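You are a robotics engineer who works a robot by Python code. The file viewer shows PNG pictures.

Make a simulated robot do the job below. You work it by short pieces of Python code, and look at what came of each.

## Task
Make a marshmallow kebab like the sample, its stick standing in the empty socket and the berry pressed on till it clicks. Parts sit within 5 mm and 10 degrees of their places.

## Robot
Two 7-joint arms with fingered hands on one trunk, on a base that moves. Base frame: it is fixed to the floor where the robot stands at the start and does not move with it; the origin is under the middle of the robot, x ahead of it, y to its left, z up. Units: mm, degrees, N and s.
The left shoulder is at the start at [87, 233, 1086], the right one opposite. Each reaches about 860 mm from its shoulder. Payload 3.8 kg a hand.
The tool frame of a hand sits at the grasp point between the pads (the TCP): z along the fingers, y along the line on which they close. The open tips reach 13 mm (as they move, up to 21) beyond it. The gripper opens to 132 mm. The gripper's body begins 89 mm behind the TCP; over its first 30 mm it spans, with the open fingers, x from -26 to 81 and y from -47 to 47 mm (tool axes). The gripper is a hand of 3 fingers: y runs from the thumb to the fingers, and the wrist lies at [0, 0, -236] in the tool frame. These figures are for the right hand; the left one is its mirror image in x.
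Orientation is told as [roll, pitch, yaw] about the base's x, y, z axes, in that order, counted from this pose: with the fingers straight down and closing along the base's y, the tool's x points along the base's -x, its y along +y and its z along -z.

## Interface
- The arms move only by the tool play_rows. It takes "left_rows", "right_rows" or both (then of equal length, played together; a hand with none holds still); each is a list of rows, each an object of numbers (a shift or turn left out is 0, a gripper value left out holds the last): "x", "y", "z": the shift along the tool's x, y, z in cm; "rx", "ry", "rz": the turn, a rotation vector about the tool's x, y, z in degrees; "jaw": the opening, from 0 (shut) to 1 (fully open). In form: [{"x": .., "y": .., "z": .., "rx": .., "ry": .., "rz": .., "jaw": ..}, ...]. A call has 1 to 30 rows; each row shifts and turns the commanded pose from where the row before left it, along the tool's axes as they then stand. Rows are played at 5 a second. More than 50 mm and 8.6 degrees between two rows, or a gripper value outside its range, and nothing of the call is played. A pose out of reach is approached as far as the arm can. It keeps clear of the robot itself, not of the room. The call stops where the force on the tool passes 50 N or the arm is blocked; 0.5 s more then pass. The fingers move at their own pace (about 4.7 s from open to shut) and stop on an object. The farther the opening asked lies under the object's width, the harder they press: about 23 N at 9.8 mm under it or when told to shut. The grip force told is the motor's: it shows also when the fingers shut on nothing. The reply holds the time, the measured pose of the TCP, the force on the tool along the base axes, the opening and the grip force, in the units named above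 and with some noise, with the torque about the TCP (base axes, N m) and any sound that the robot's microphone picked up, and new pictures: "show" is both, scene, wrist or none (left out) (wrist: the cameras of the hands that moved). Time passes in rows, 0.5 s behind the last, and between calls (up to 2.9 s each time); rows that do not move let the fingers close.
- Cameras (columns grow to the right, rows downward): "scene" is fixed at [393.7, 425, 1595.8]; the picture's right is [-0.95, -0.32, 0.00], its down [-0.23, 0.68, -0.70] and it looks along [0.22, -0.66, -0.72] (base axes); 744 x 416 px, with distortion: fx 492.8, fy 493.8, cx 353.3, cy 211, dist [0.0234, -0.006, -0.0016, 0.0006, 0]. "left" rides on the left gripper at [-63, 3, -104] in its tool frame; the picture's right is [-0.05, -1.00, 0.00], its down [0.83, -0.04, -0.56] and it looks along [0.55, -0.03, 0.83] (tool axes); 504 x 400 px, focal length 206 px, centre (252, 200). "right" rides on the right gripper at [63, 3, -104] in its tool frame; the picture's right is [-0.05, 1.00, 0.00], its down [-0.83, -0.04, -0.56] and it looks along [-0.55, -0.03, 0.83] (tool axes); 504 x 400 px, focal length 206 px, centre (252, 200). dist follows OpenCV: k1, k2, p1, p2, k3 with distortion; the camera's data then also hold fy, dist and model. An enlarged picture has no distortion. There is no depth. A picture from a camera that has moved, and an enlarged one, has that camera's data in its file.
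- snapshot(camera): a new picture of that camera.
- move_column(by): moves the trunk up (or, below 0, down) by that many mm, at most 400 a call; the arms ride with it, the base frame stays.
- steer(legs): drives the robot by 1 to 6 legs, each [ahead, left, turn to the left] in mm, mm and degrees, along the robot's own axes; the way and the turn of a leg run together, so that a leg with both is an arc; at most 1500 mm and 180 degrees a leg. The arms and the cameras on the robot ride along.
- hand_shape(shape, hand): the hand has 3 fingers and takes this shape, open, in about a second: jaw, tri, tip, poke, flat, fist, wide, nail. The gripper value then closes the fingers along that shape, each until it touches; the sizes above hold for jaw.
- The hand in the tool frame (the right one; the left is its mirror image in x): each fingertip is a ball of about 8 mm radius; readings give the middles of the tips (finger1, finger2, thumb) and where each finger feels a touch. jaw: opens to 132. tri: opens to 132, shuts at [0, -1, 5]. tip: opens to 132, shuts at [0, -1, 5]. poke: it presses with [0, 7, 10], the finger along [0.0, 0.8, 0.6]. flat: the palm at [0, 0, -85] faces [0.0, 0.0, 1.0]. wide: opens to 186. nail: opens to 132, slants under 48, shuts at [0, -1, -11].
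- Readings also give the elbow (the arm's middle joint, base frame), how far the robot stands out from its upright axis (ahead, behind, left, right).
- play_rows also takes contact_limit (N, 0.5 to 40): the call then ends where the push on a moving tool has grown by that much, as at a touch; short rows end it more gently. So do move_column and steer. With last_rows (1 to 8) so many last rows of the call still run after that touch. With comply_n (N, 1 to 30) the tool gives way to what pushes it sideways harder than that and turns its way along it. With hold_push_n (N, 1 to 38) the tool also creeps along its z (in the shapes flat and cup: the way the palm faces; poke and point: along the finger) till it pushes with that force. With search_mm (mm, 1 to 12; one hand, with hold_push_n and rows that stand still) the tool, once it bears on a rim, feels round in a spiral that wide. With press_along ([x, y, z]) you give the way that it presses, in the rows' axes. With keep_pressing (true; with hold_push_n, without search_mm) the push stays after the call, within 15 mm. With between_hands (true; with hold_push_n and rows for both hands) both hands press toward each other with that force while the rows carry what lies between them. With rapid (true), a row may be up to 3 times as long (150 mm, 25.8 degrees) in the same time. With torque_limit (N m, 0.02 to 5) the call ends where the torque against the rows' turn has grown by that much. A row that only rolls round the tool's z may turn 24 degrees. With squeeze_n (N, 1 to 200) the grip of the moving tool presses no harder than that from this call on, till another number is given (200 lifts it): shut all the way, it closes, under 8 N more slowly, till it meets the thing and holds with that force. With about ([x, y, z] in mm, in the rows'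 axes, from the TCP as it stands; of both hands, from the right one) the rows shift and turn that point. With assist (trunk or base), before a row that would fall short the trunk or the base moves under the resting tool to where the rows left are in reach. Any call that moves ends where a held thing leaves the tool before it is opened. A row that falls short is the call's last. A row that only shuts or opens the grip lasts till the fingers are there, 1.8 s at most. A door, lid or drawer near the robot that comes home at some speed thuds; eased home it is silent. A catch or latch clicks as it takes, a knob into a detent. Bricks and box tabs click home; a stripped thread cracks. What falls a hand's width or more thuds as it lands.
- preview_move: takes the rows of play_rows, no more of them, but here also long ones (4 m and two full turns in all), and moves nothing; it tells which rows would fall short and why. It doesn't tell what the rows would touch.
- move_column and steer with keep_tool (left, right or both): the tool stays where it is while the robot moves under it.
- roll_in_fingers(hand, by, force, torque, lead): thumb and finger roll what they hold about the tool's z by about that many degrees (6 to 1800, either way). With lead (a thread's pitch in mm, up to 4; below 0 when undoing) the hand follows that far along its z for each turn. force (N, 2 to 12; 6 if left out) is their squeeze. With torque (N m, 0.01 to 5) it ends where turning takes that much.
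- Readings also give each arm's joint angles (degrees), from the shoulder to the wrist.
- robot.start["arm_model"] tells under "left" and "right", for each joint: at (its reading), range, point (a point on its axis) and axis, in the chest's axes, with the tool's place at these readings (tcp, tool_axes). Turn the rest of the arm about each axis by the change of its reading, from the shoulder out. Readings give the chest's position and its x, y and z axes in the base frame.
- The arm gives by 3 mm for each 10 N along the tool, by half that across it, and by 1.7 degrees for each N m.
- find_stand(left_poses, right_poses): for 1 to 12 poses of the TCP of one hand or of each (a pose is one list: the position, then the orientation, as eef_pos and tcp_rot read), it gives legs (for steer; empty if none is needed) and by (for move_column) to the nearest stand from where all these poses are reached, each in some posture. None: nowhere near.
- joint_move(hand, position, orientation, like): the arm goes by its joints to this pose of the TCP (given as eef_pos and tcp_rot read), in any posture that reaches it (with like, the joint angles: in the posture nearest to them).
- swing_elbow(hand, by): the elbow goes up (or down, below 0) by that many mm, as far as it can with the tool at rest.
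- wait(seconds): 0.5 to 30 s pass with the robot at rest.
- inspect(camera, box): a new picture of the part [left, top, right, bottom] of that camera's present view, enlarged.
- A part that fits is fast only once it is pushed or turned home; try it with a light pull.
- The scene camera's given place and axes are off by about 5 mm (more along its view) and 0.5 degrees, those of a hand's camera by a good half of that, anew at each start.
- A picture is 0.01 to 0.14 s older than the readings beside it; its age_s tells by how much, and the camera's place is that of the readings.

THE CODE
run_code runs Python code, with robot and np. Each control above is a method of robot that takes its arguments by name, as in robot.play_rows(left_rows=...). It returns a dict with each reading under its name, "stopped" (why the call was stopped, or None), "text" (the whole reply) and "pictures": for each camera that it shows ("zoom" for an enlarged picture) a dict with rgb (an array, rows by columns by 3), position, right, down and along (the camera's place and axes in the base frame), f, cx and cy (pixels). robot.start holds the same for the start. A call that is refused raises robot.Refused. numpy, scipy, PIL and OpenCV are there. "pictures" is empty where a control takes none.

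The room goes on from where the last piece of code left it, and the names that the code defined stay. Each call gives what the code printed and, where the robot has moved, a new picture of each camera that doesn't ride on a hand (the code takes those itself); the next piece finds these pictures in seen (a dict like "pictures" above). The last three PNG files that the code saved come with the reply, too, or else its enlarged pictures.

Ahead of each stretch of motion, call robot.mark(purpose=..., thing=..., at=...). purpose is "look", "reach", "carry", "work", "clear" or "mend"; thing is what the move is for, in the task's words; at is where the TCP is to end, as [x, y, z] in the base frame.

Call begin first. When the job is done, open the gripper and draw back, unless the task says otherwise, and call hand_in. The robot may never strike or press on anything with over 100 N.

Request:
begin()

```text
The code runs in /workdir/runs/start0.
clock: 0.0
left_eef_pos: [368.2, 49.7, 1016.7]
left_tcp_rot: [0.0, 0.0, 0.0]
left_ft_force: [0.6, -0.2, 0.1]
left_moment: [-0.02, 0.0, 0.02]
left_gripper_width: 132.1
left_grasp_force: 0.2
left_shape: jaw
left_fingertips: [[-11.8, 73.7, 4.7], [12.2, 74.1, 4.0], [-0.9, -75.8, 4.6]]
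left_joint angles: [130.4, 54.5, -65.3, 117.0, -64.0, 97.8, 5.4]
left_elbow: [368.9, 344.1, 1200.3]
right_eef_pos: [295.7, -224.5, 1088.7]
right_tcp_rot: [0.0, 0.0, -0.1]
right_ft_force: [-0.8, -0.9, 0.0]
right_moment: [-0.03, -0.04, 0.0]
right_gripper_width: 132.1
right_grasp_force: 0.1
right_shape: jaw
right_fingertips: [[12.2, 74.7, 4.2], [-11.9, 74.2, 4.4], [0.3, -75.0, 3.5]]
right_joint angles: [36.4, 138.8, 28.1, 123.6, -31.9, 88.2, 141.9]
right_elbow: [101.1, -449.9, 1308.5]
trunk travel left (down, up): [-374.0, 107.0]
robot x, y, heading: [-1.5, 0.6, -0.1]
stands out: [456.0, 280.0, 407.0, 526.0]
chest position: [41.3, 0.5, 1073.7]
chest axes: [[0.8922, 0.0, -0.4516], [0.0, 1.0, 0.0], [0.4516, 0.0, 0.8922]]
at 0 s; pictures: scene
```

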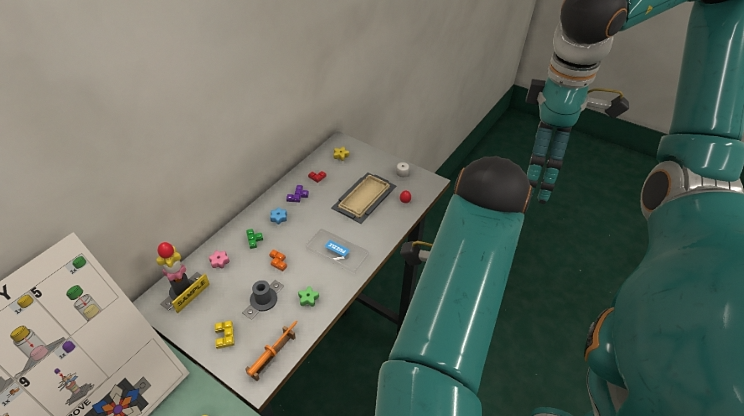

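```python
from PIL import Image
import json
print(robot.start.keys())
print({k:(v if k!='rgb' else v.shape) for k,v in robot.start['pictures']['scene'].items()})
print(robot.start['arm_model'])
def save(p,name):
    Image.fromarray(p['rgb']).save(name)
Z={}
for n,b in dict(a=[130,220,250,330],b=[200,260,340,400],c=[260,130,440,240]).items():
    r=robot.inspect(camera='scene',box=b)
    p=r['pictures']['zoom'];Z[n]=p
    print({k:(v if k!='rgb' else v.shape) for k,v in p.items()})
    save(p,n+'.png')
```

```text
dict_keys(['stopped', 'text', 'clock', 'left_eef_pos', 'left_tcp_rot', 'left_ft_force', 'left_moment', 'left_gripper_width', 'left_grasp_force', 'left_shape', 'left_fingertips', 'left_joint angles', 'left_elbow', 'right_eef_pos', 'right_tcp_rot', 'right_ft_force', 'right_moment', 'right_gripper_width', 'right_grasp_force', 'right_shape', 'right_fingertips', 'right_joint angles', 'right_elbow', 'trunk travel left (down, up)', 'robot x, y, heading', 'stands out', 'chest position', 'chest axes', 'pictures', 'arm_model'])
{'position': array([ 393.7,  425. , 1595.8]), 'right': array([-0.9471, -0.3208,  0.    ]), 'down': array([-0.2303,  0.6799, -0.6962]), 'along': array([ 0.2234, -0.6594, -0.7178]), 'f': 492.8, 'cx': 353.3, 'cy': 211.0, 'fy': 493.8, 'dist': array([ 0.0234, -0.006 , -0.0016,  0.0006,  0.    ]), 'model': 'radial', 'age_s': 0.032, 'rgb': (416, 744, 3)}
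{'left': {'at': [130.39, 54.47, -65.29, 117.01, -63.98, 97.78, 5.36], 'range': [[-66.0, 170.0], [-23.0, 147.0], [-147.0, 147.0], [2.0, 144.0], [-164.0, 164.0], [-115.0, 115.0], [-172.0, 172.0]], 'point': [[20.0, 173.9, 0.0], [35.5, 233.0, 32.1], [94.1, 274.2, 97.1], [235.3, 344.1, 261.4], [239.6, 249.4, 292.4], [210.7, 49.8, 308.5], [235.5, 49.8, 259.4]], 'axis': [[0.0, -0.9553, -0.2955], [-0.648, -0.2251, 0.7276], [-0.606, -0.4263, -0.6716], [0.7815, -0.1617, -0.6025], [0.1431, 0.9865, -0.0792], [0.8885, -0.0928, 0.4494], [-0.4514, -0.0001, 0.8923]], 'slides': [False, False, False, False, False, False, False], 'tcp': [317.4, 49.8, 97.5], 'tool_axes': [[-0.8923, -0.0007, -0.4514], [-0.0007, 1.0, -0.0002], [0.4514, 0.0001, -0.8923]]}, 'right': {'at': [36.4, 138.76, 28.14, 123.59, -31.91, 88.21, 141.89], 'range': [[-66.0, 170.0], [-23.0, 147.0], [-147.0, 147.0], [2.0, 144.0], [-164.0, 164.0], [-115.0, 115.0], [-172.0, 172.0]], 'point': [[20.0, -173.9, 0.0], [32.1, -241.7, 3.8], [2.1, -308.4, 67.1], [-54.1, -449.6, 236.5], [-0.3, -383.8, 288.6], [113.9, -224.7, 339.4], [138.8, -224.7, 290.4]], 'axis': [[0.0, -0.9553, 0.2955], [-0.8049, -0.1754, -0.5669], [-0.3107, -0.6894, 0.6543], [-0.8254, 0.5371, 0.174], [0.5645, 0.7863, 0.2511], [-0.7017, 0.6173, -0.3557], [0.4521, 0.0, -0.8919]], 'slides': [False, False, False, False, False, False, False], 'tcp': [220.8, -224.7, 128.6], 'tool_axes': [[-0.8919, 0.0002, -0.4521], [0.0002, 1.0, 0.0001], [0.4521, 0.0, -0.8919]]}}
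{'position': array([ 393.7,  425. , 1595.8]), 'right': array([-0.9471, -0.3208,  0.    ]), 'down': array([-0.2303,  0.6799, -0.6962]), 'along': array([ 0.2234, -0.6594, -0.7178]), 'f': 1874.2, 'cx': 991.2, 'cy': -34.4, 'age_s': 0.032, 'rgb': (417, 744, 3)}
{'position': array([ 393.7,  425. , 1595.8]), 'right': array([-0.9471, -0.3208,  0.    ]), 'down': array([-0.2303,  0.6799, -0.6962]), 'along': array([ 0.2234, -0.6594, -0.7178]), 'f': 1473.3, 'cx': 620.6, 'cy': -146.3, 'age_s': 0.032, 'rgb': (417, 744, 3)}
{'position': array([ 393.7,  425. , 1595.8]), 'right': array([-0.9471, -0.3208,  0.    ]), 'down': array([-0.2303,  0.6799, -0.6962]), 'along': array([ 0.2234, -0.6594, -0.7178]), 'f': 1872.7, 'cx': 384.4, 'cy': 306.6, 'age_s': 0.032, 'rgb': (417, 744, 3)}
at 0 s; pictures: a.png, b.png, c.png
```

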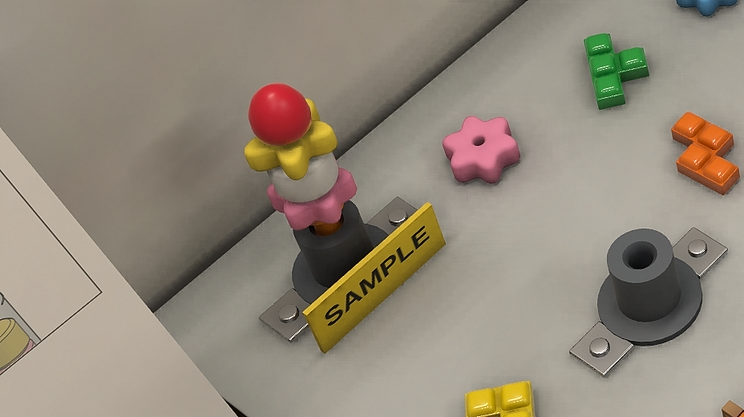

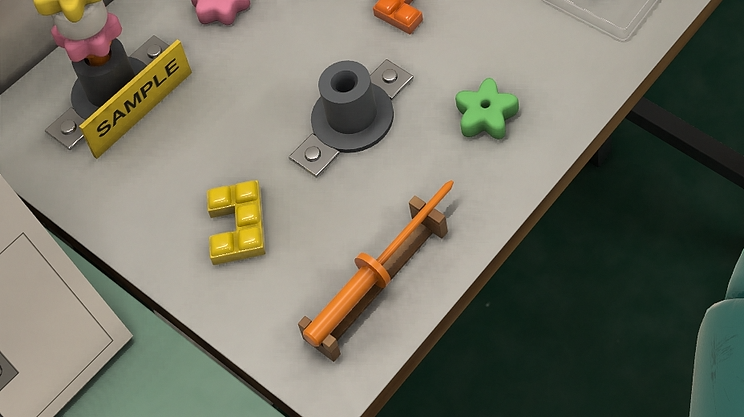

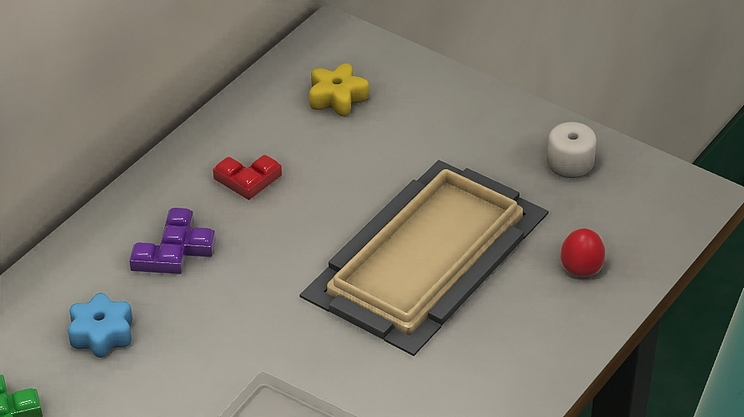

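```python
def zoom(n,b,cam='scene'):
    r=robot.inspect(camera=cam,box=b)
    p=r['pictures']['zoom'];Z[n]=p
    print(n,p['f'],p['cx'],p['cy'],p['rgb'].shape)
    save(p,n+'.png');return p
zoom('s',[140,235,220,305]);zoom('st',[225,315,325,385]);zoom('so',[215,265,315,325]);
```

```text
s 2944.9 1404.9 -143.4 (417, 744, 3)
st 2944.9 839.5 -619.7 (417, 744, 3)
so 3434.3 986.5 -375.6 (417, 744, 3)
at 0 s; pictures: s.png, st.png, so.png
```

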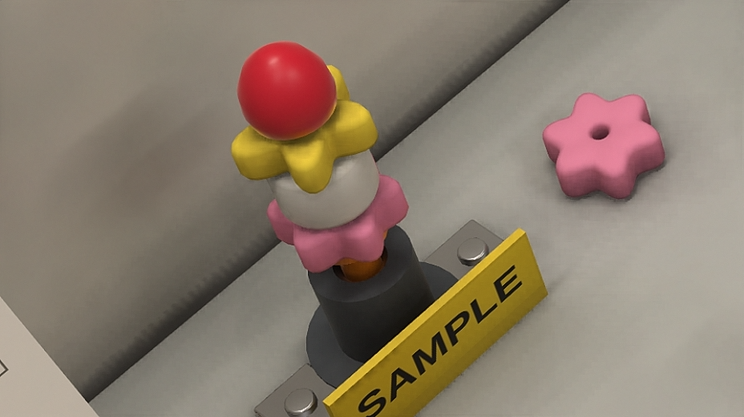

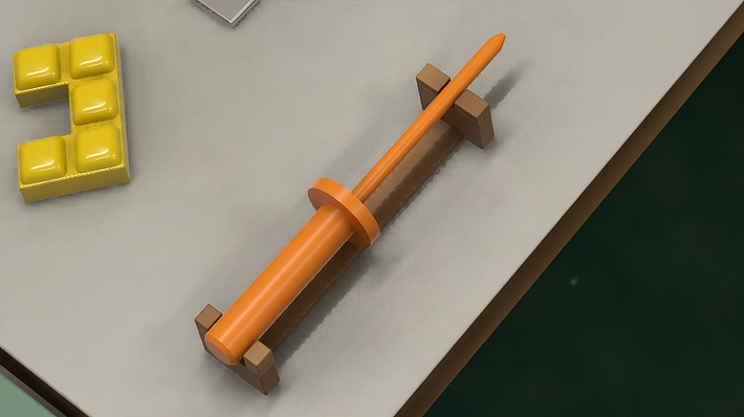

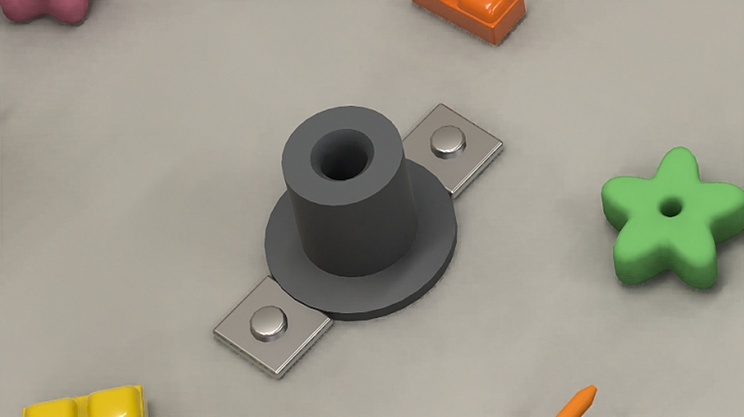

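```python
def snap(cam,n):
    p=robot.snapshot(camera=cam)['pictures'][cam];Z[n]=p;
    im=Image.fromarray(p['rgb']);
    if cam!='scene': im=im.resize((1008,800),Image.LANCZOS)
    im.save(n+'.png');print(n,{k:(v if k!='rgb' else v.shape) for k,v in p.items()});return p
snap('left','L0');snap('right','R0');
```

```text
L0 {'position': array([ 430.6,   54.6, 1122.1]), 'right': array([ 5.440e-02, -9.985e-01, -1.000e-04]), 'down': array([-0.8299, -0.0452,  0.556 ]), 'along': array([-0.5553, -0.0302, -0.8312]), 'f': 205.7, 'cx': 252.0, 'cy': 200.0, 'age_s': 0.042, 'rgb': (400, 504, 3)}
R0 {'position': array([ 233. , -222.3, 1191.3]), 'right': array([5.140e-02, 9.986e-01, 2.000e-04]), 'down': array([ 0.8309, -0.0428,  0.5548]), 'along': array([ 0.5541, -0.0283, -0.832 ]), 'f': 205.7, 'cx': 252.0, 'cy': 200.0, 'age_s': 0.049, 'rgb': (400, 504, 3)}
at 0 s; pictures: L0.png, R0.png
```

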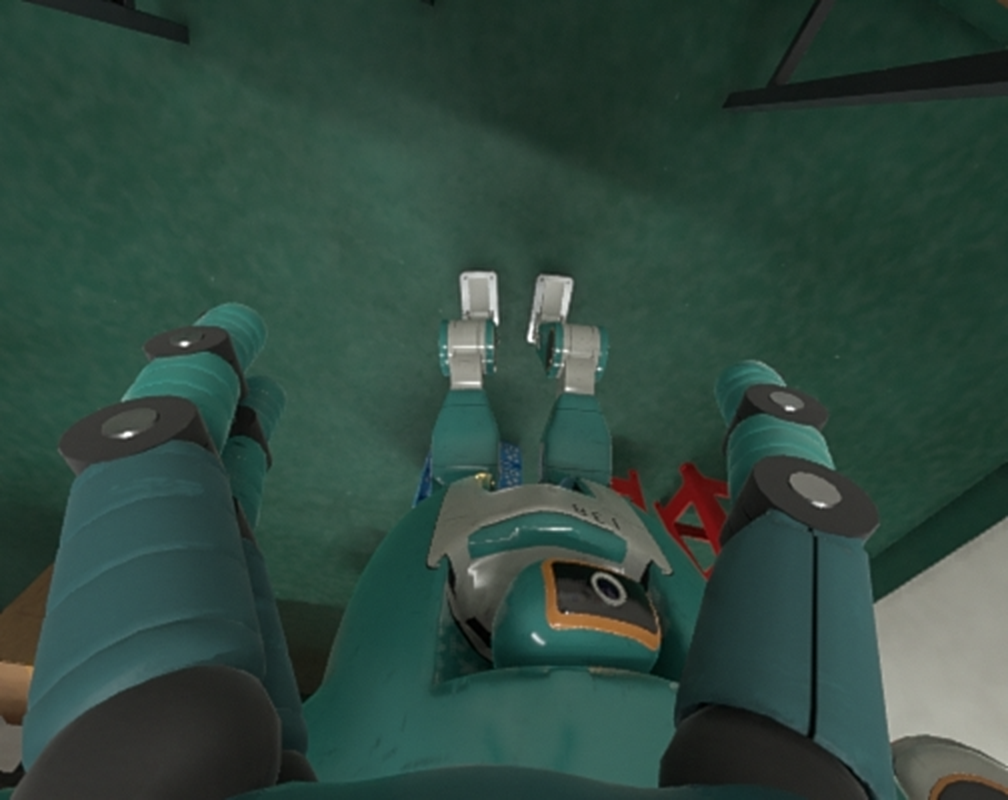

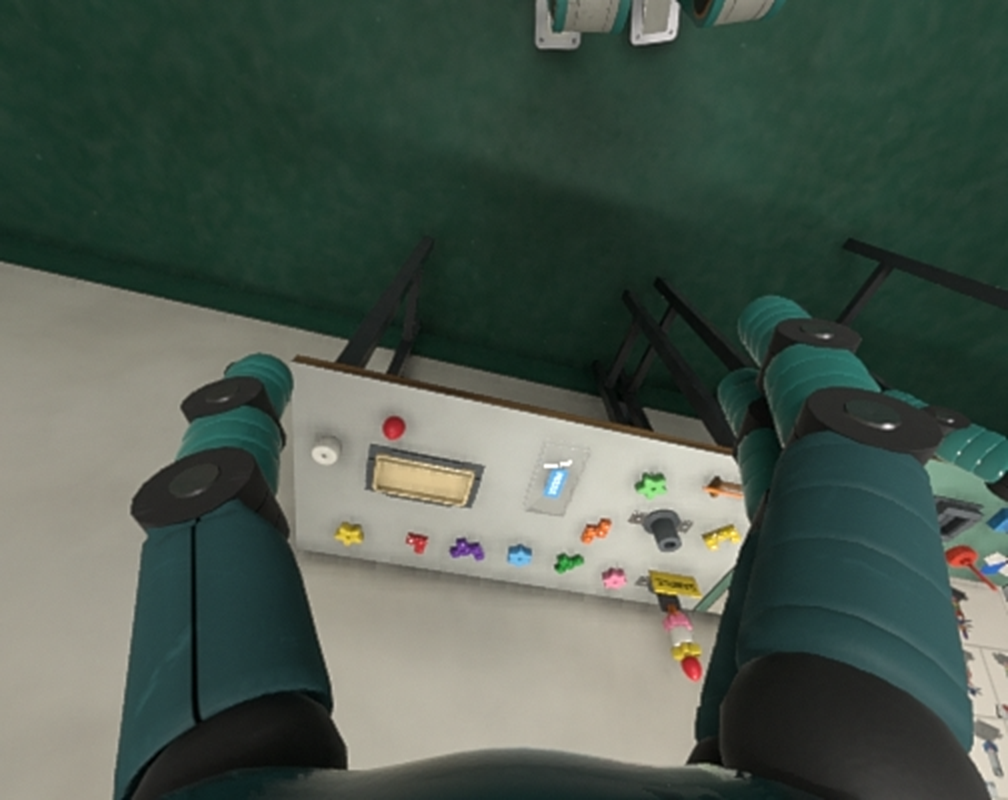

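```python
zoom('r1',[290,225,380,300],'right');zoom('r2',[295,275,375,345],'right');zoom('r3',[140,190,240,280],'right');
```

```text
r1 1097.1 -190.7 -133.3 (400, 504, 3)
r2 1175.4 -222.3 -428.6 (400, 504, 3)
r3 914.2 527.6 44.4 (400, 504, 3)
at 0 s; pictures: r1.png, r2.png, r3.png
```

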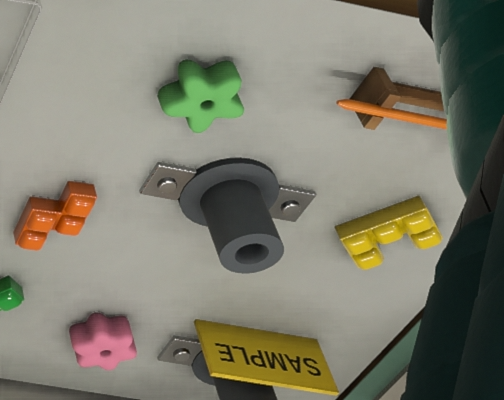

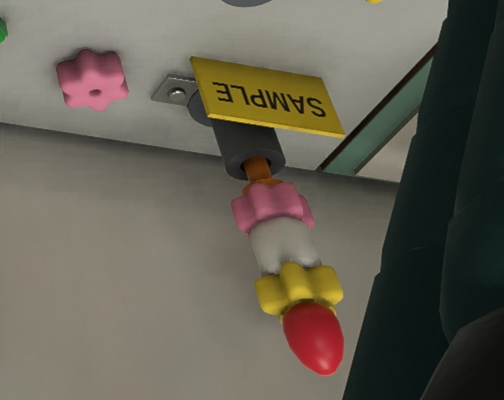

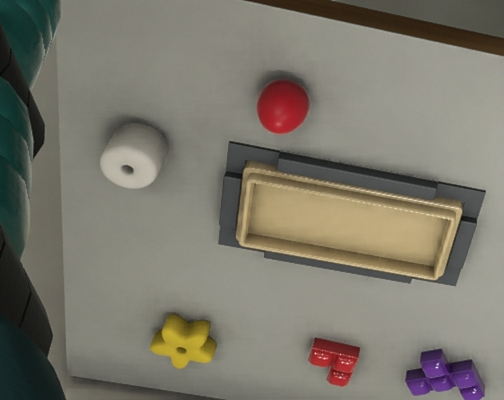

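```python
np.set_printoptions(precision=1,suppress=True)
def ray(n,u,v):
    p=Z[n] if isinstance(n,str) else n
    d=p['along']+p['right']*(u-p['cx'])/p['f']+p['down']*(v-p['cy'])/p.get('fy',p['f'])
    return np.array(p['position'],float),d/np.linalg.norm(d)
def tri(*obs):
    A=np.zeros((3,3));b=np.zeros(3);rs=[ray(*o) for o in obs]
    for o,d in rs:
        M=np.eye(3)-np.outer(d,d);A+=M;b+=M@o
    X=np.linalg.solve(A,b)
    return X,np.array([np.linalg.norm(np.cross(X-o,d)) for o,d in rs])
def onz(n,u,v,z):
    o,d=ray(n,u,v);return o+d*(z-o[2])/d[2]
def proj(n,X):
    p=Z[n] if isinstance(n,str) else n
    d=np.array(X)-p['position'];z=d@p['along']
    return np.stack([p['cx']+p['f']*(d@p['right'])/z,p['cy']+p['f']*(d@p['down'])/z],-1)
for k,o in dict(sock=[('so',342.5,154),('r1',251.5,252.5)],green=[('so',670,206),('r1',207.5,104.5)],pink=[('s',599,131),('r1',105,353)],
  bolt1=[('so',448,139),('r1',167,184)],bolt2=[('so',268,321),('r1',290,207)],tip=[('st',503,35),('r1',337,102.5)],
  white=[('c',573,136),('r3',127.5,169.5)],yellow=[('c',337,81),('r3',181,350)],berry=[('c',583,252),('r3',283,106.5)],
  tabc=[('so',441,104),('r1',140,192)],tabc2=[('so',503,146),('r1',157,163)],tabc3=[('so',213,331),('r1',299,222)],tabc4=[('so',278,375),('r1',316,191)],
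  sberry=[('s',287,90),('r2',314,338)],sign=[('s',522,229),('r2',208,117)],signb=[('s',548,292),('r2',190,57)],
  corner=[('c',325,5),('r3',70,376)],tray=[('c',549,212),('r3',229,142)],tray2=[('c',414,353),('r3',486,190)],tray3=[('c',300,296),('r3',457,285)]).items():
    print(k,*tri(*o))
```

```text
sock [723.8 -23.9 837.5] [6.4 6.4]
green [642.  -51.4 813.1] [7.1 7.1]
pink [851.2 -79.6 810.2] [5.8 5.8]
bolt1 [713.2 -58.8 801.7] [7.2 7.2]
bolt2 [734.1  10.2 802.1] [6.5 6.5]
tip [638.2   9.  817.5] [6.3 6.3]
white [ 567.3 -468.2  810.2] [8.6 8.6]
yellow [ 734.2 -484.9  800. ] [7.3 7.3]
berry [ 534.6 -375.1  802.9] [9.3 9.3]
tabc [721.9 -71.3 798.9] [6.7 6.7]
tabc2 [699.7 -64.5 798. ] [6.4 6.4]
tabc3 [746.8  17.6 802. ] [6.3 6.3]
tabc4 [724.8  23.2 799.6] [6.6 6.6]
sberry [882.4   6.8 921.9] [3.7 3.7]
sign [843.2 -23.8 830.5] [4.9 4.9]
signb [841.6 -23.9 796.1] [5.5 5.5]
corner [ 779.3 -582.8  782.8] [6.9 6.9]
tray [ 566.8 -415.7  790.7] [8.7 8.7]
tray2 [ 607.3 -270.3  795.9] [9. 9.]
tray3 [ 688.  -294.8  794.1] [7.7 7.7]
at 0 s; pictures: none, as the robot has not moved
```

```python
Z['S0']=robot.start['pictures']['scene']
print('board',onz('S0',188,374,790),'table corners',onz('S0',260,409,795),onz('S0',450,181,795),onz('S0',338,131,795),onz('S0',132,302,795))
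zoom('f0',[490,120,600,210]);zoom('f1',[80,160,164,227],'right');zoom('f2',[345,140,429,207],'right');
```

```text
board [789.2 146.6 790. ] table corners [643.  163.1 795. ] [ 454.8 -480.3  795. ] [ 777.7 -580.4  795. ] [967.5  55.8 795. ]
f0 2293.8 -515.5 420.7 (417, 744, 3)
f1 1228.0 1028.1 238.8 (400, 504, 3)
f2 1228.0 -554.0 358.2 (400, 504, 3)
at 0 s; pictures: f0.png, f1.png, f2.png
```

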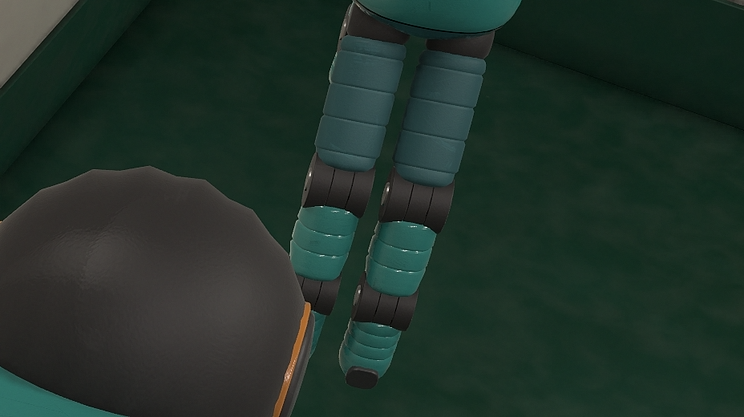

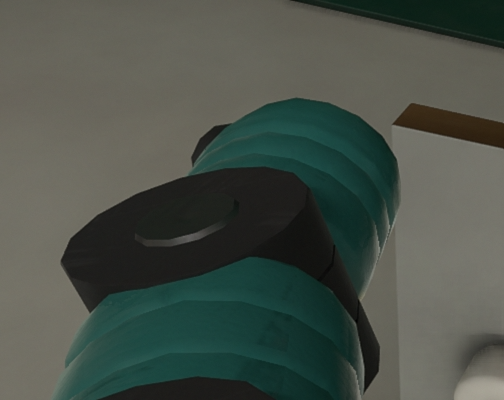

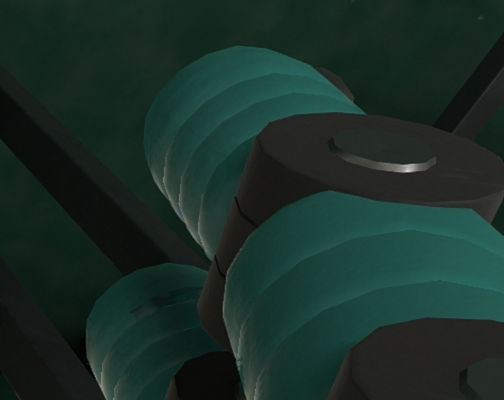

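```python
from scipy.spatial.transform import Rotation as Rot
import cv2
R0=np.diag([-1.,1,-1])
def rpy2R(r): return Rot.from_euler('xyz',r,degrees=True).as_matrix()@R0
def R2rpy(R): return Rot.from_matrix(R@R0).as_euler('xyz',degrees=True)
def pose(r,h): return np.array(r[h+'_eef_pos'],float),rpy2R(r[h+'_tcp_rot'])
def overlay(n,pts,rad=None,out=None,col=(255,0,255),sc=1):
    p=Z[n];im=np.ascontiguousarray(p['rgb'].copy())
    if sc!=1: im=cv2.resize(im,None,fx=sc,fy=sc,interpolation=cv2.INTER_CUBIC)
    for X in pts:
        z=(np.array(X)-p['position'])@p['along']
        if z<=0: continue
        uv=(proj(n,X)+.5)*sc-.5;c=tuple(int(round(a*16)) for a in uv)
        cv2.circle(im,c,20,col,-1,cv2.LINE_AA,4)
        if rad: cv2.circle(im,c,int(16*sc*rad*p['f']/z),col,1,cv2.LINE_AA,4)
    Image.fromarray(im).save(out or n+'_o.png')
P,R=pose(robot.start,'right')
tips=[P+R@np.array(t) for t in robot.start['right_fingertips']]
for n in ['f0','f1','f2']: overlay(n,tips,8)
r=robot.snapshot(camera='right');print(r.keys(),r['text'])
```

```text
dict_keys(['stopped', 'text', 'taken', 'pictures']) taken
at 0 s; pictures: f0_o.png, f1_o.png, f2_o.png
```

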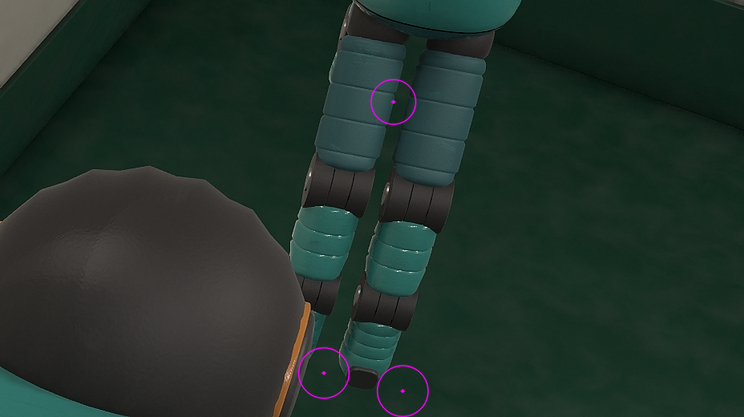

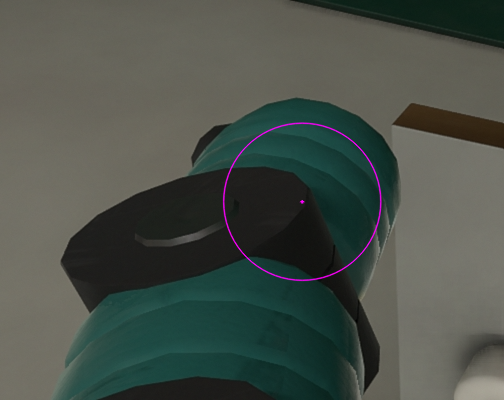

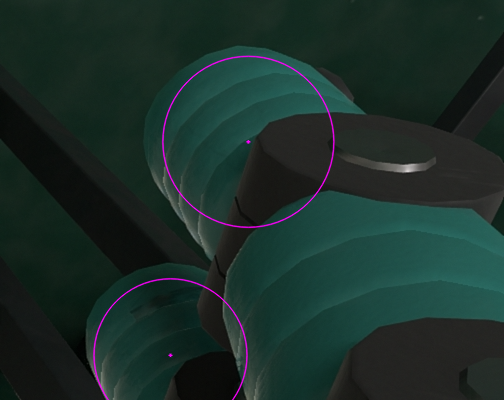

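```python
from scipy.optimize import least_squares
CAM={n:'scene' for n in ['a','b','c','s','st','so','f0','S0']};CAM.update({n:'right' for n in ['R0','r1','r2','r3','f1','f2']});CAM['L0']='left'
RAW=dict(Z)
CAL={'scene':np.zeros(6),'left':np.zeros(6),'right':np.zeros(6)}
def corr(p,c):
    M=np.stack([p['right'],p['down'],p['along']],1);U,_,Vt=np.linalg.svd(M);M=U@Vt
    M2=M@Rot.from_rotvec(np.radians(c[3:])).as_matrix()
    q=dict(p);q['position']=p['position']+M@c[:3];q['right'],q['down'],q['along']=M2.T
    return q
def recal():
    for n in RAW: Z[n]=corr(RAW[n],CAL[CAM[n]])
def zoom(n,b,cam='scene',sv=True):
    p=robot.inspect(camera=cam,box=[int(round(a)) for a in b])['pictures']['zoom'];RAW[n]=p;CAM[n]=cam;Z[n]=corr(p,CAL[cam])
    if sv: save(p,n+'.png')
    return Z[n]
def snap(cam,n,sv=True):
    p=robot.snapshot(camera=cam)['pictures'][cam];RAW[n]=p;CAM[n]=cam;Z[n]=corr(p,CAL[cam])
    im=Image.fromarray(p['rgb'])
    if cam!='scene': im=im.resize((1008,800),Image.LANCZOS)
    if sv: im.save(n+'.png')
    return Z[n]
OBS=dict(sock=[('so',342.5,154),('r1',251.5,252.5)],green=[('so',670,206),('r1',207.5,104.5)],pink=[('s',599,131),('r1',105,353)],
  bolt1=[('so',448,139),('r1',167,184)],bolt2=[('so',268,321),('r1',290,207)],tip=[('st',503,35),('r1',337,102.5)],
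  white=[('c',573,136),('r3',127.5,169.5)],yellow=[('c',337,81),('r3',181,350)],berry=[('c',583,252),('r3',283,106.5)],
  tabc=[('so',441,104),('r1',140,192)],tabc2=[('so',503,146),('r1',157,163)],tabc3=[('so',213,331),('r1',299,222)],tabc4=[('so',278,375),('r1',316,191)],
  sberry=[('s',287,90),('r2',314,338)],sign=[('s',522,229),('r2',208,117)],signb=[('s',548,292),('r2',190,57)],
  corner=[('c',325,5),('r3',70,376)],tray=[('c',549,212),('r3',229,142)],tray2=[('c',414,353),('r3',486,190)],tray3=[('c',300,296),('r3',457,285)])
KNOWN=[(tips[0],('f0',365,363),3),(tips[0],('f2',244,142),10),(tips[2],('f1',305,193),10),(tips[1],('f2',174,351),10)]
def BA(verbose=True):
    keys=list(OBS);cams=['scene','left','right']
    x0=np.concatenate([CAL[c] for c in cams]+[tri(*OBS[k])[0] for k in keys])
    used={o[0] for k in keys for o in OBS[k]}|{k[1][0] for k in KNOWN}
    def res(x):
        C={c:x[6*i:6*i+6] for i,c in enumerate(cams)}
        Q={n:corr(RAW[n],C[CAM[n]]) for n in used}
        out=[C['scene']/np.array([5,5,8,.5,.5,.5]),C['left']/np.array([2.5,2.5,3.5,.3,.3,.3]),C['right']/np.array([2.5,2.5,3.5,.3,.3,.3])]
        for i,k in enumerate(keys):
            X=x[18+3*i:21+3*i]
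            for n,u,v in OBS[k]:
                s=max(1.0,Q[n]['f']*(0.0005 if CAM[n]=='scene' else 0.0015))
                out.append((proj(Q[n],X)-[u,v])/s)
        for X,(n,u,v),s in KNOWN: out.append((proj(Q[n],X)-[u,v])/s)
        return np.concatenate(out)
    s=least_squares(res,x0,loss='soft_l1',f_scale=2)
    for i,c in enumerate(cams): CAL[c]=s.x[6*i:6*i+6];print(c,np.round(CAL[c],2).tolist())
    recal();PT={}
    for k in keys:
        PT[k],e=tri(*OBS[k])
        PT[k]=s.x[18+3*keys.index(k):21+3*keys.index(k)]
        if verbose: print(k,PT[k],e)
    return PT
PT=BA()
for n in ['R0','r1','r2','r3','f1','f2']: print(RAW[n]['position'],RAW[n]['along'].tolist())
```

```text
scene [0.52, 0.74, -3.55, -0.5, 0.74, 0.45]
left [-0.0, 0.0, -0.0, -0.0, -0.0, -0.0]
right [-0.05, 0.57, 0.12, -0.09, -0.02, -0.19]
sock [714.4 -23.2 839. ] [0.3 0.3]
green [633.3 -50.  814.2] [0.2 0.2]
pink [838.  -78.4 813.7] [0.1 0.1]
bolt1 [703.4 -57.7 803.8] [0.5 0.5]
bolt2 [725.3  10.9 803.4] [0.4 0.4]
tip [630.5  10.2 817.5] [0.2 0.2]
white [ 548.8 -451.9  824.2] [0. 0.]
yellow [ 710.8 -468.9  813.7] [0.1 0.1]
berry [ 520.3 -365.5  812. ] [0.2 0.2]
tabc [711.4 -69.9 801.1] [0.1 0.1]
tabc2 [689.7 -63.  799.9] [0.3 0.3]
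tabc3 [737.9  18.2 803.3] [0.3 0.3]
tabc4 [716.5  23.8 800.7] [0.5 0.5]
sberry [870.2   6.8 923.5] [0.7 0.7]
sign [831.3 -23.1 832.9] [0.5 0.5]
signb [829.9 -23.1 798.8] [0.3 0.3]
corner [ 750.9 -560.   800.2] [0.3 0.3]
tray [ 550.4 -403.6  802.1] [0.2 0.2]
tray2 [ 594.4 -265.2  801.7] [0.7 0.7]
tray3 [ 672.4 -288.7  801.2] [0. 0.]
[ 233.  -222.3 1191.3] [0.5541, -0.0283, -0.832]
[ 233.  -222.3 1191.3] [0.5541, -0.0283, -0.832]
[ 233.  -222.3 1191.3] [0.5541, -0.0283, -0.832]
[ 233.  -222.3 1191.3] [0.5541, -0.0283, -0.832]
[ 233.  -222.3 1191.3] [0.5541, -0.0283, -0.832]
[ 233.  -222.3 1191.3] [0.5541, -0.0283, -0.832]
at 0 s; pictures: none, as the robot has not moved
```

```python
zs=817.5
tip=onz('st',503,35,zs);col=onz('st',344,212,zs);end=onz('st',221,348,zs)
print(tip,col,end,np.linalg.norm(tip-col),np.linalg.norm(col-end),np.degrees(np.arctan2(*(tip-end)[[1,0]])))
def mmpp(n,X): return (np.array(X)-Z[n]['position'])@Z[n]['along']/Z[n]['f']
print(mmpp('st',col),mmpp('so',PT['sock']),mmpp('s',PT['pink']))
def zat(n,X,cam='scene',k=6,base=None,sv=True):
    b=Z[base] if base else snap(cam,'_tmp'+cam,False)
    u,v=proj(b,X);h,w=b['rgb'].shape[:2];hw,hh=w/k/2,h/k/2
    u=min(max(u,hw),w-hw);v=min(max(v,hh),h-hh)
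    return zoom(n,[u-hw,v-hh,u+hw,v+hh],cam,sv)
def sheet(ns,out,cols=2):
    ims=[Z[n]['rgb'] if n in Z else np.array(Image.open(n))[...,:3] for n in ns];h=max(i.shape[0] for i in ims);w=max(i.shape[1] for i in ims)
    S=np.zeros((h*((len(ims)+cols-1)//cols),w*cols,3),np.uint8)
    for i,m in enumerate(ims): S[(i//cols)*h:(i//cols)*h+m.shape[0],(i%cols)*w:(i%cols)*w+m.shape[1]]=m
    Image.fromarray(S).save(out)
for k in ['pink','yellow','white','berry']:
    zat('S'+k,PT[k],k=12,sv=False);zat('R'+k,PT[k],'right',k=12,sv=False)
sheet(['Spink','Syellow','Swhite','Sberry'],'sh1.png');sheet(['Rpink','Ryellow','Rwhite','Rberry'],'sh2.png')
zat('Ssam',[870,7,890],k=8,sv=False);zat('Rsam',[870,7,890],'right',k=8,sv=False);zat('Sst1',(tip+col)/2,k=10,sv=False);zat('Sst2',(end+col)/2,k=10,sv=False)
sheet(['Ssam','Rsam','Sst1','Sst2'],'sh3.png')
```

```text
[630.4  10.3 817.5] [651.8  78.4 817.5] [667.1 126.7 817.5] 71.36051788236414 50.71719919015982 -107.49781214216053
0.2882193806037821 0.2658653279084742 0.33739042565008526
at 0 s; pictures: sh1.png, sh2.png, sh3.png
```

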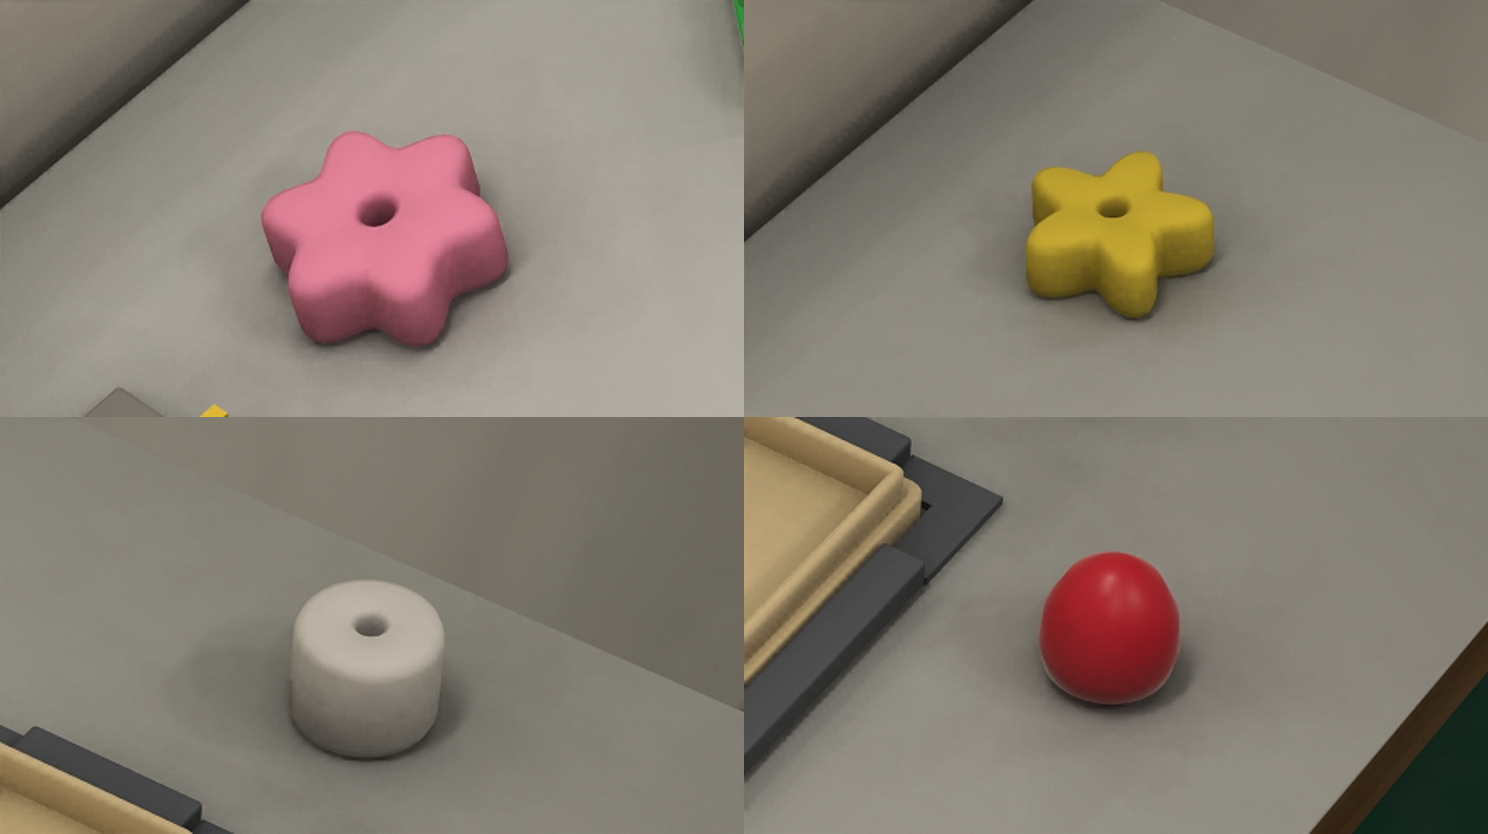

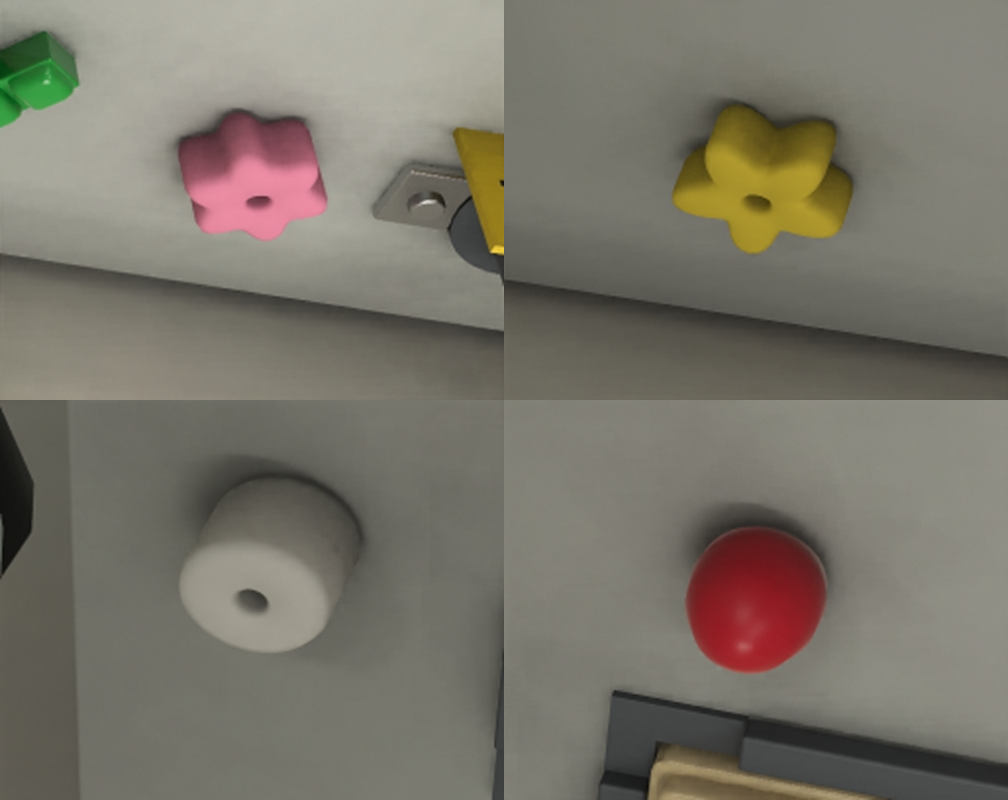

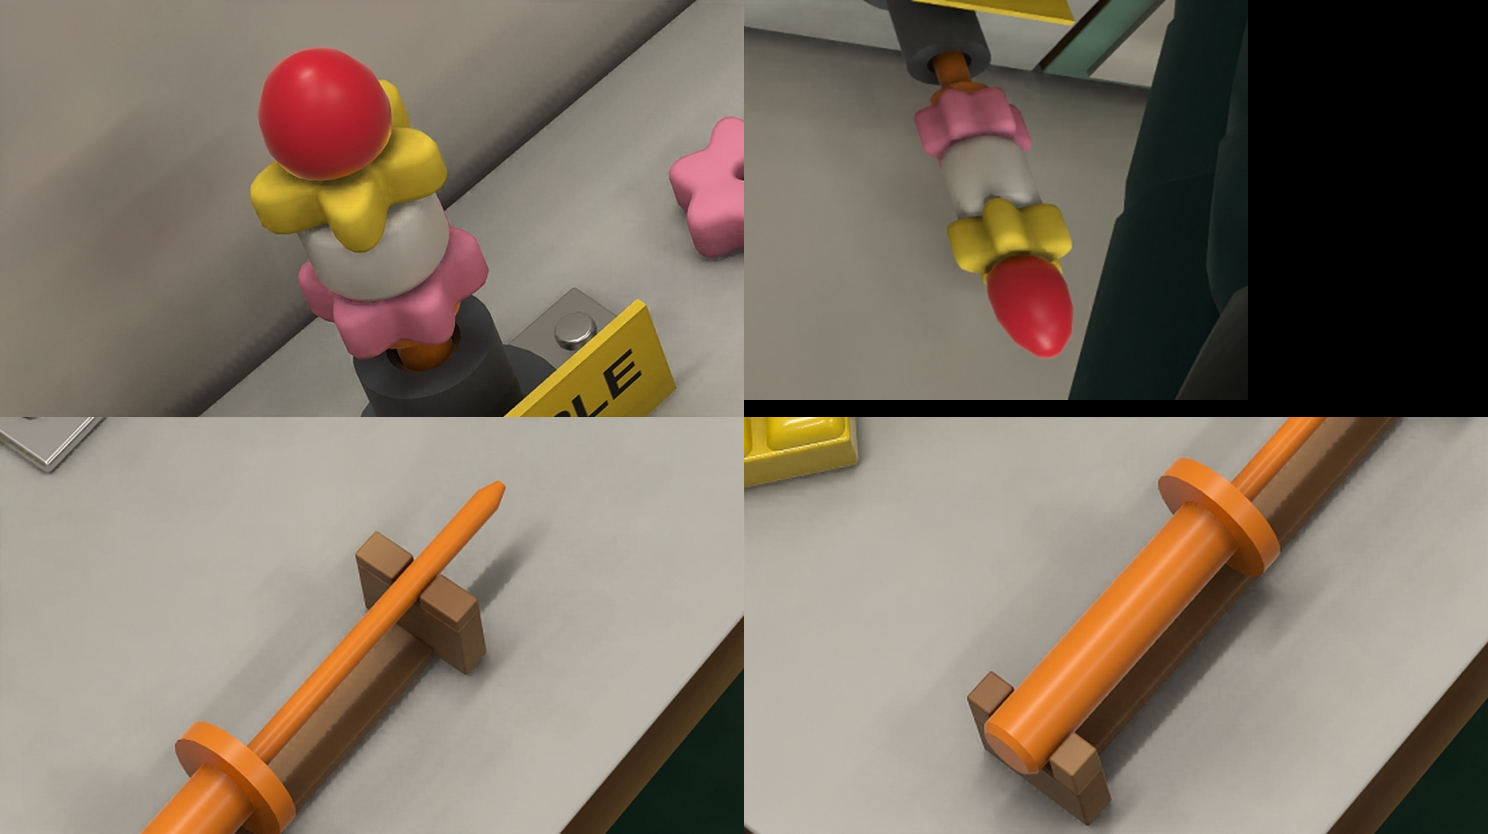

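```python
def rect(n,c,half=30,s=8,grid=10):
    # top view: up=+x, left=+y
    N=int(2*half*s);ii,jj=np.mgrid[0:N,0:N]
    X=np.stack([c[0]+half-ii/s,c[1]+half-jj/s,np.full(ii.shape,c[2])],-1)
    uv=proj(n,X).astype(np.float32)
    im=cv2.remap(Z[n]['rgb'],uv[...,0],uv[...,1],cv2.INTER_CUBIC)
    ov=im.copy()
    for g in np.arange(-(half//grid)*grid,half+1,grid):
        k=int((half+g)*s);cv2.line(ov,(k,0),(k,N),(0,255,255) if g else (0,0,255),1);cv2.line(ov,(0,k),(N,k),(0,255,255) if g else (0,0,255),1)
    return cv2.addWeighted(im,.6,ov,.4,0)
def sv(ims,out,cols=3):
    h=max(i.shape[0] for i in ims);w=max(i.shape[1] for i in ims);cols=min(cols,len(ims))
    S=np.zeros((h*((len(ims)+cols-1)//cols),w*cols,3),np.uint8)
    for i,m in enumerate(ims): S[(i//cols)*h:(i//cols)*h+m.shape[0],(i%cols)*w:(i%cols)*w+m.shape[1]]=m
    Image.fromarray(S).save(out)
sv([rect('Spink',PT['pink']),rect('Syellow',PT['yellow']),rect('Swhite',PT['white']),rect('Rpink',PT['pink']),rect('Ryellow',PT['yellow']),rect('so',PT['sock'])],'t1.png')
sv([rect('Ssam',[870,7,908]),rect('Ssam',[870,7,870]),rect('Rsam',[870,7,908]),rect('Rsam',[870,7,870])],'t2.png',2)
sv([rect('st',[650,70,817.5],70,7)],'t3.png')
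```

```text
at 0 s; pictures: t1.png, t2.png, t3.png
```

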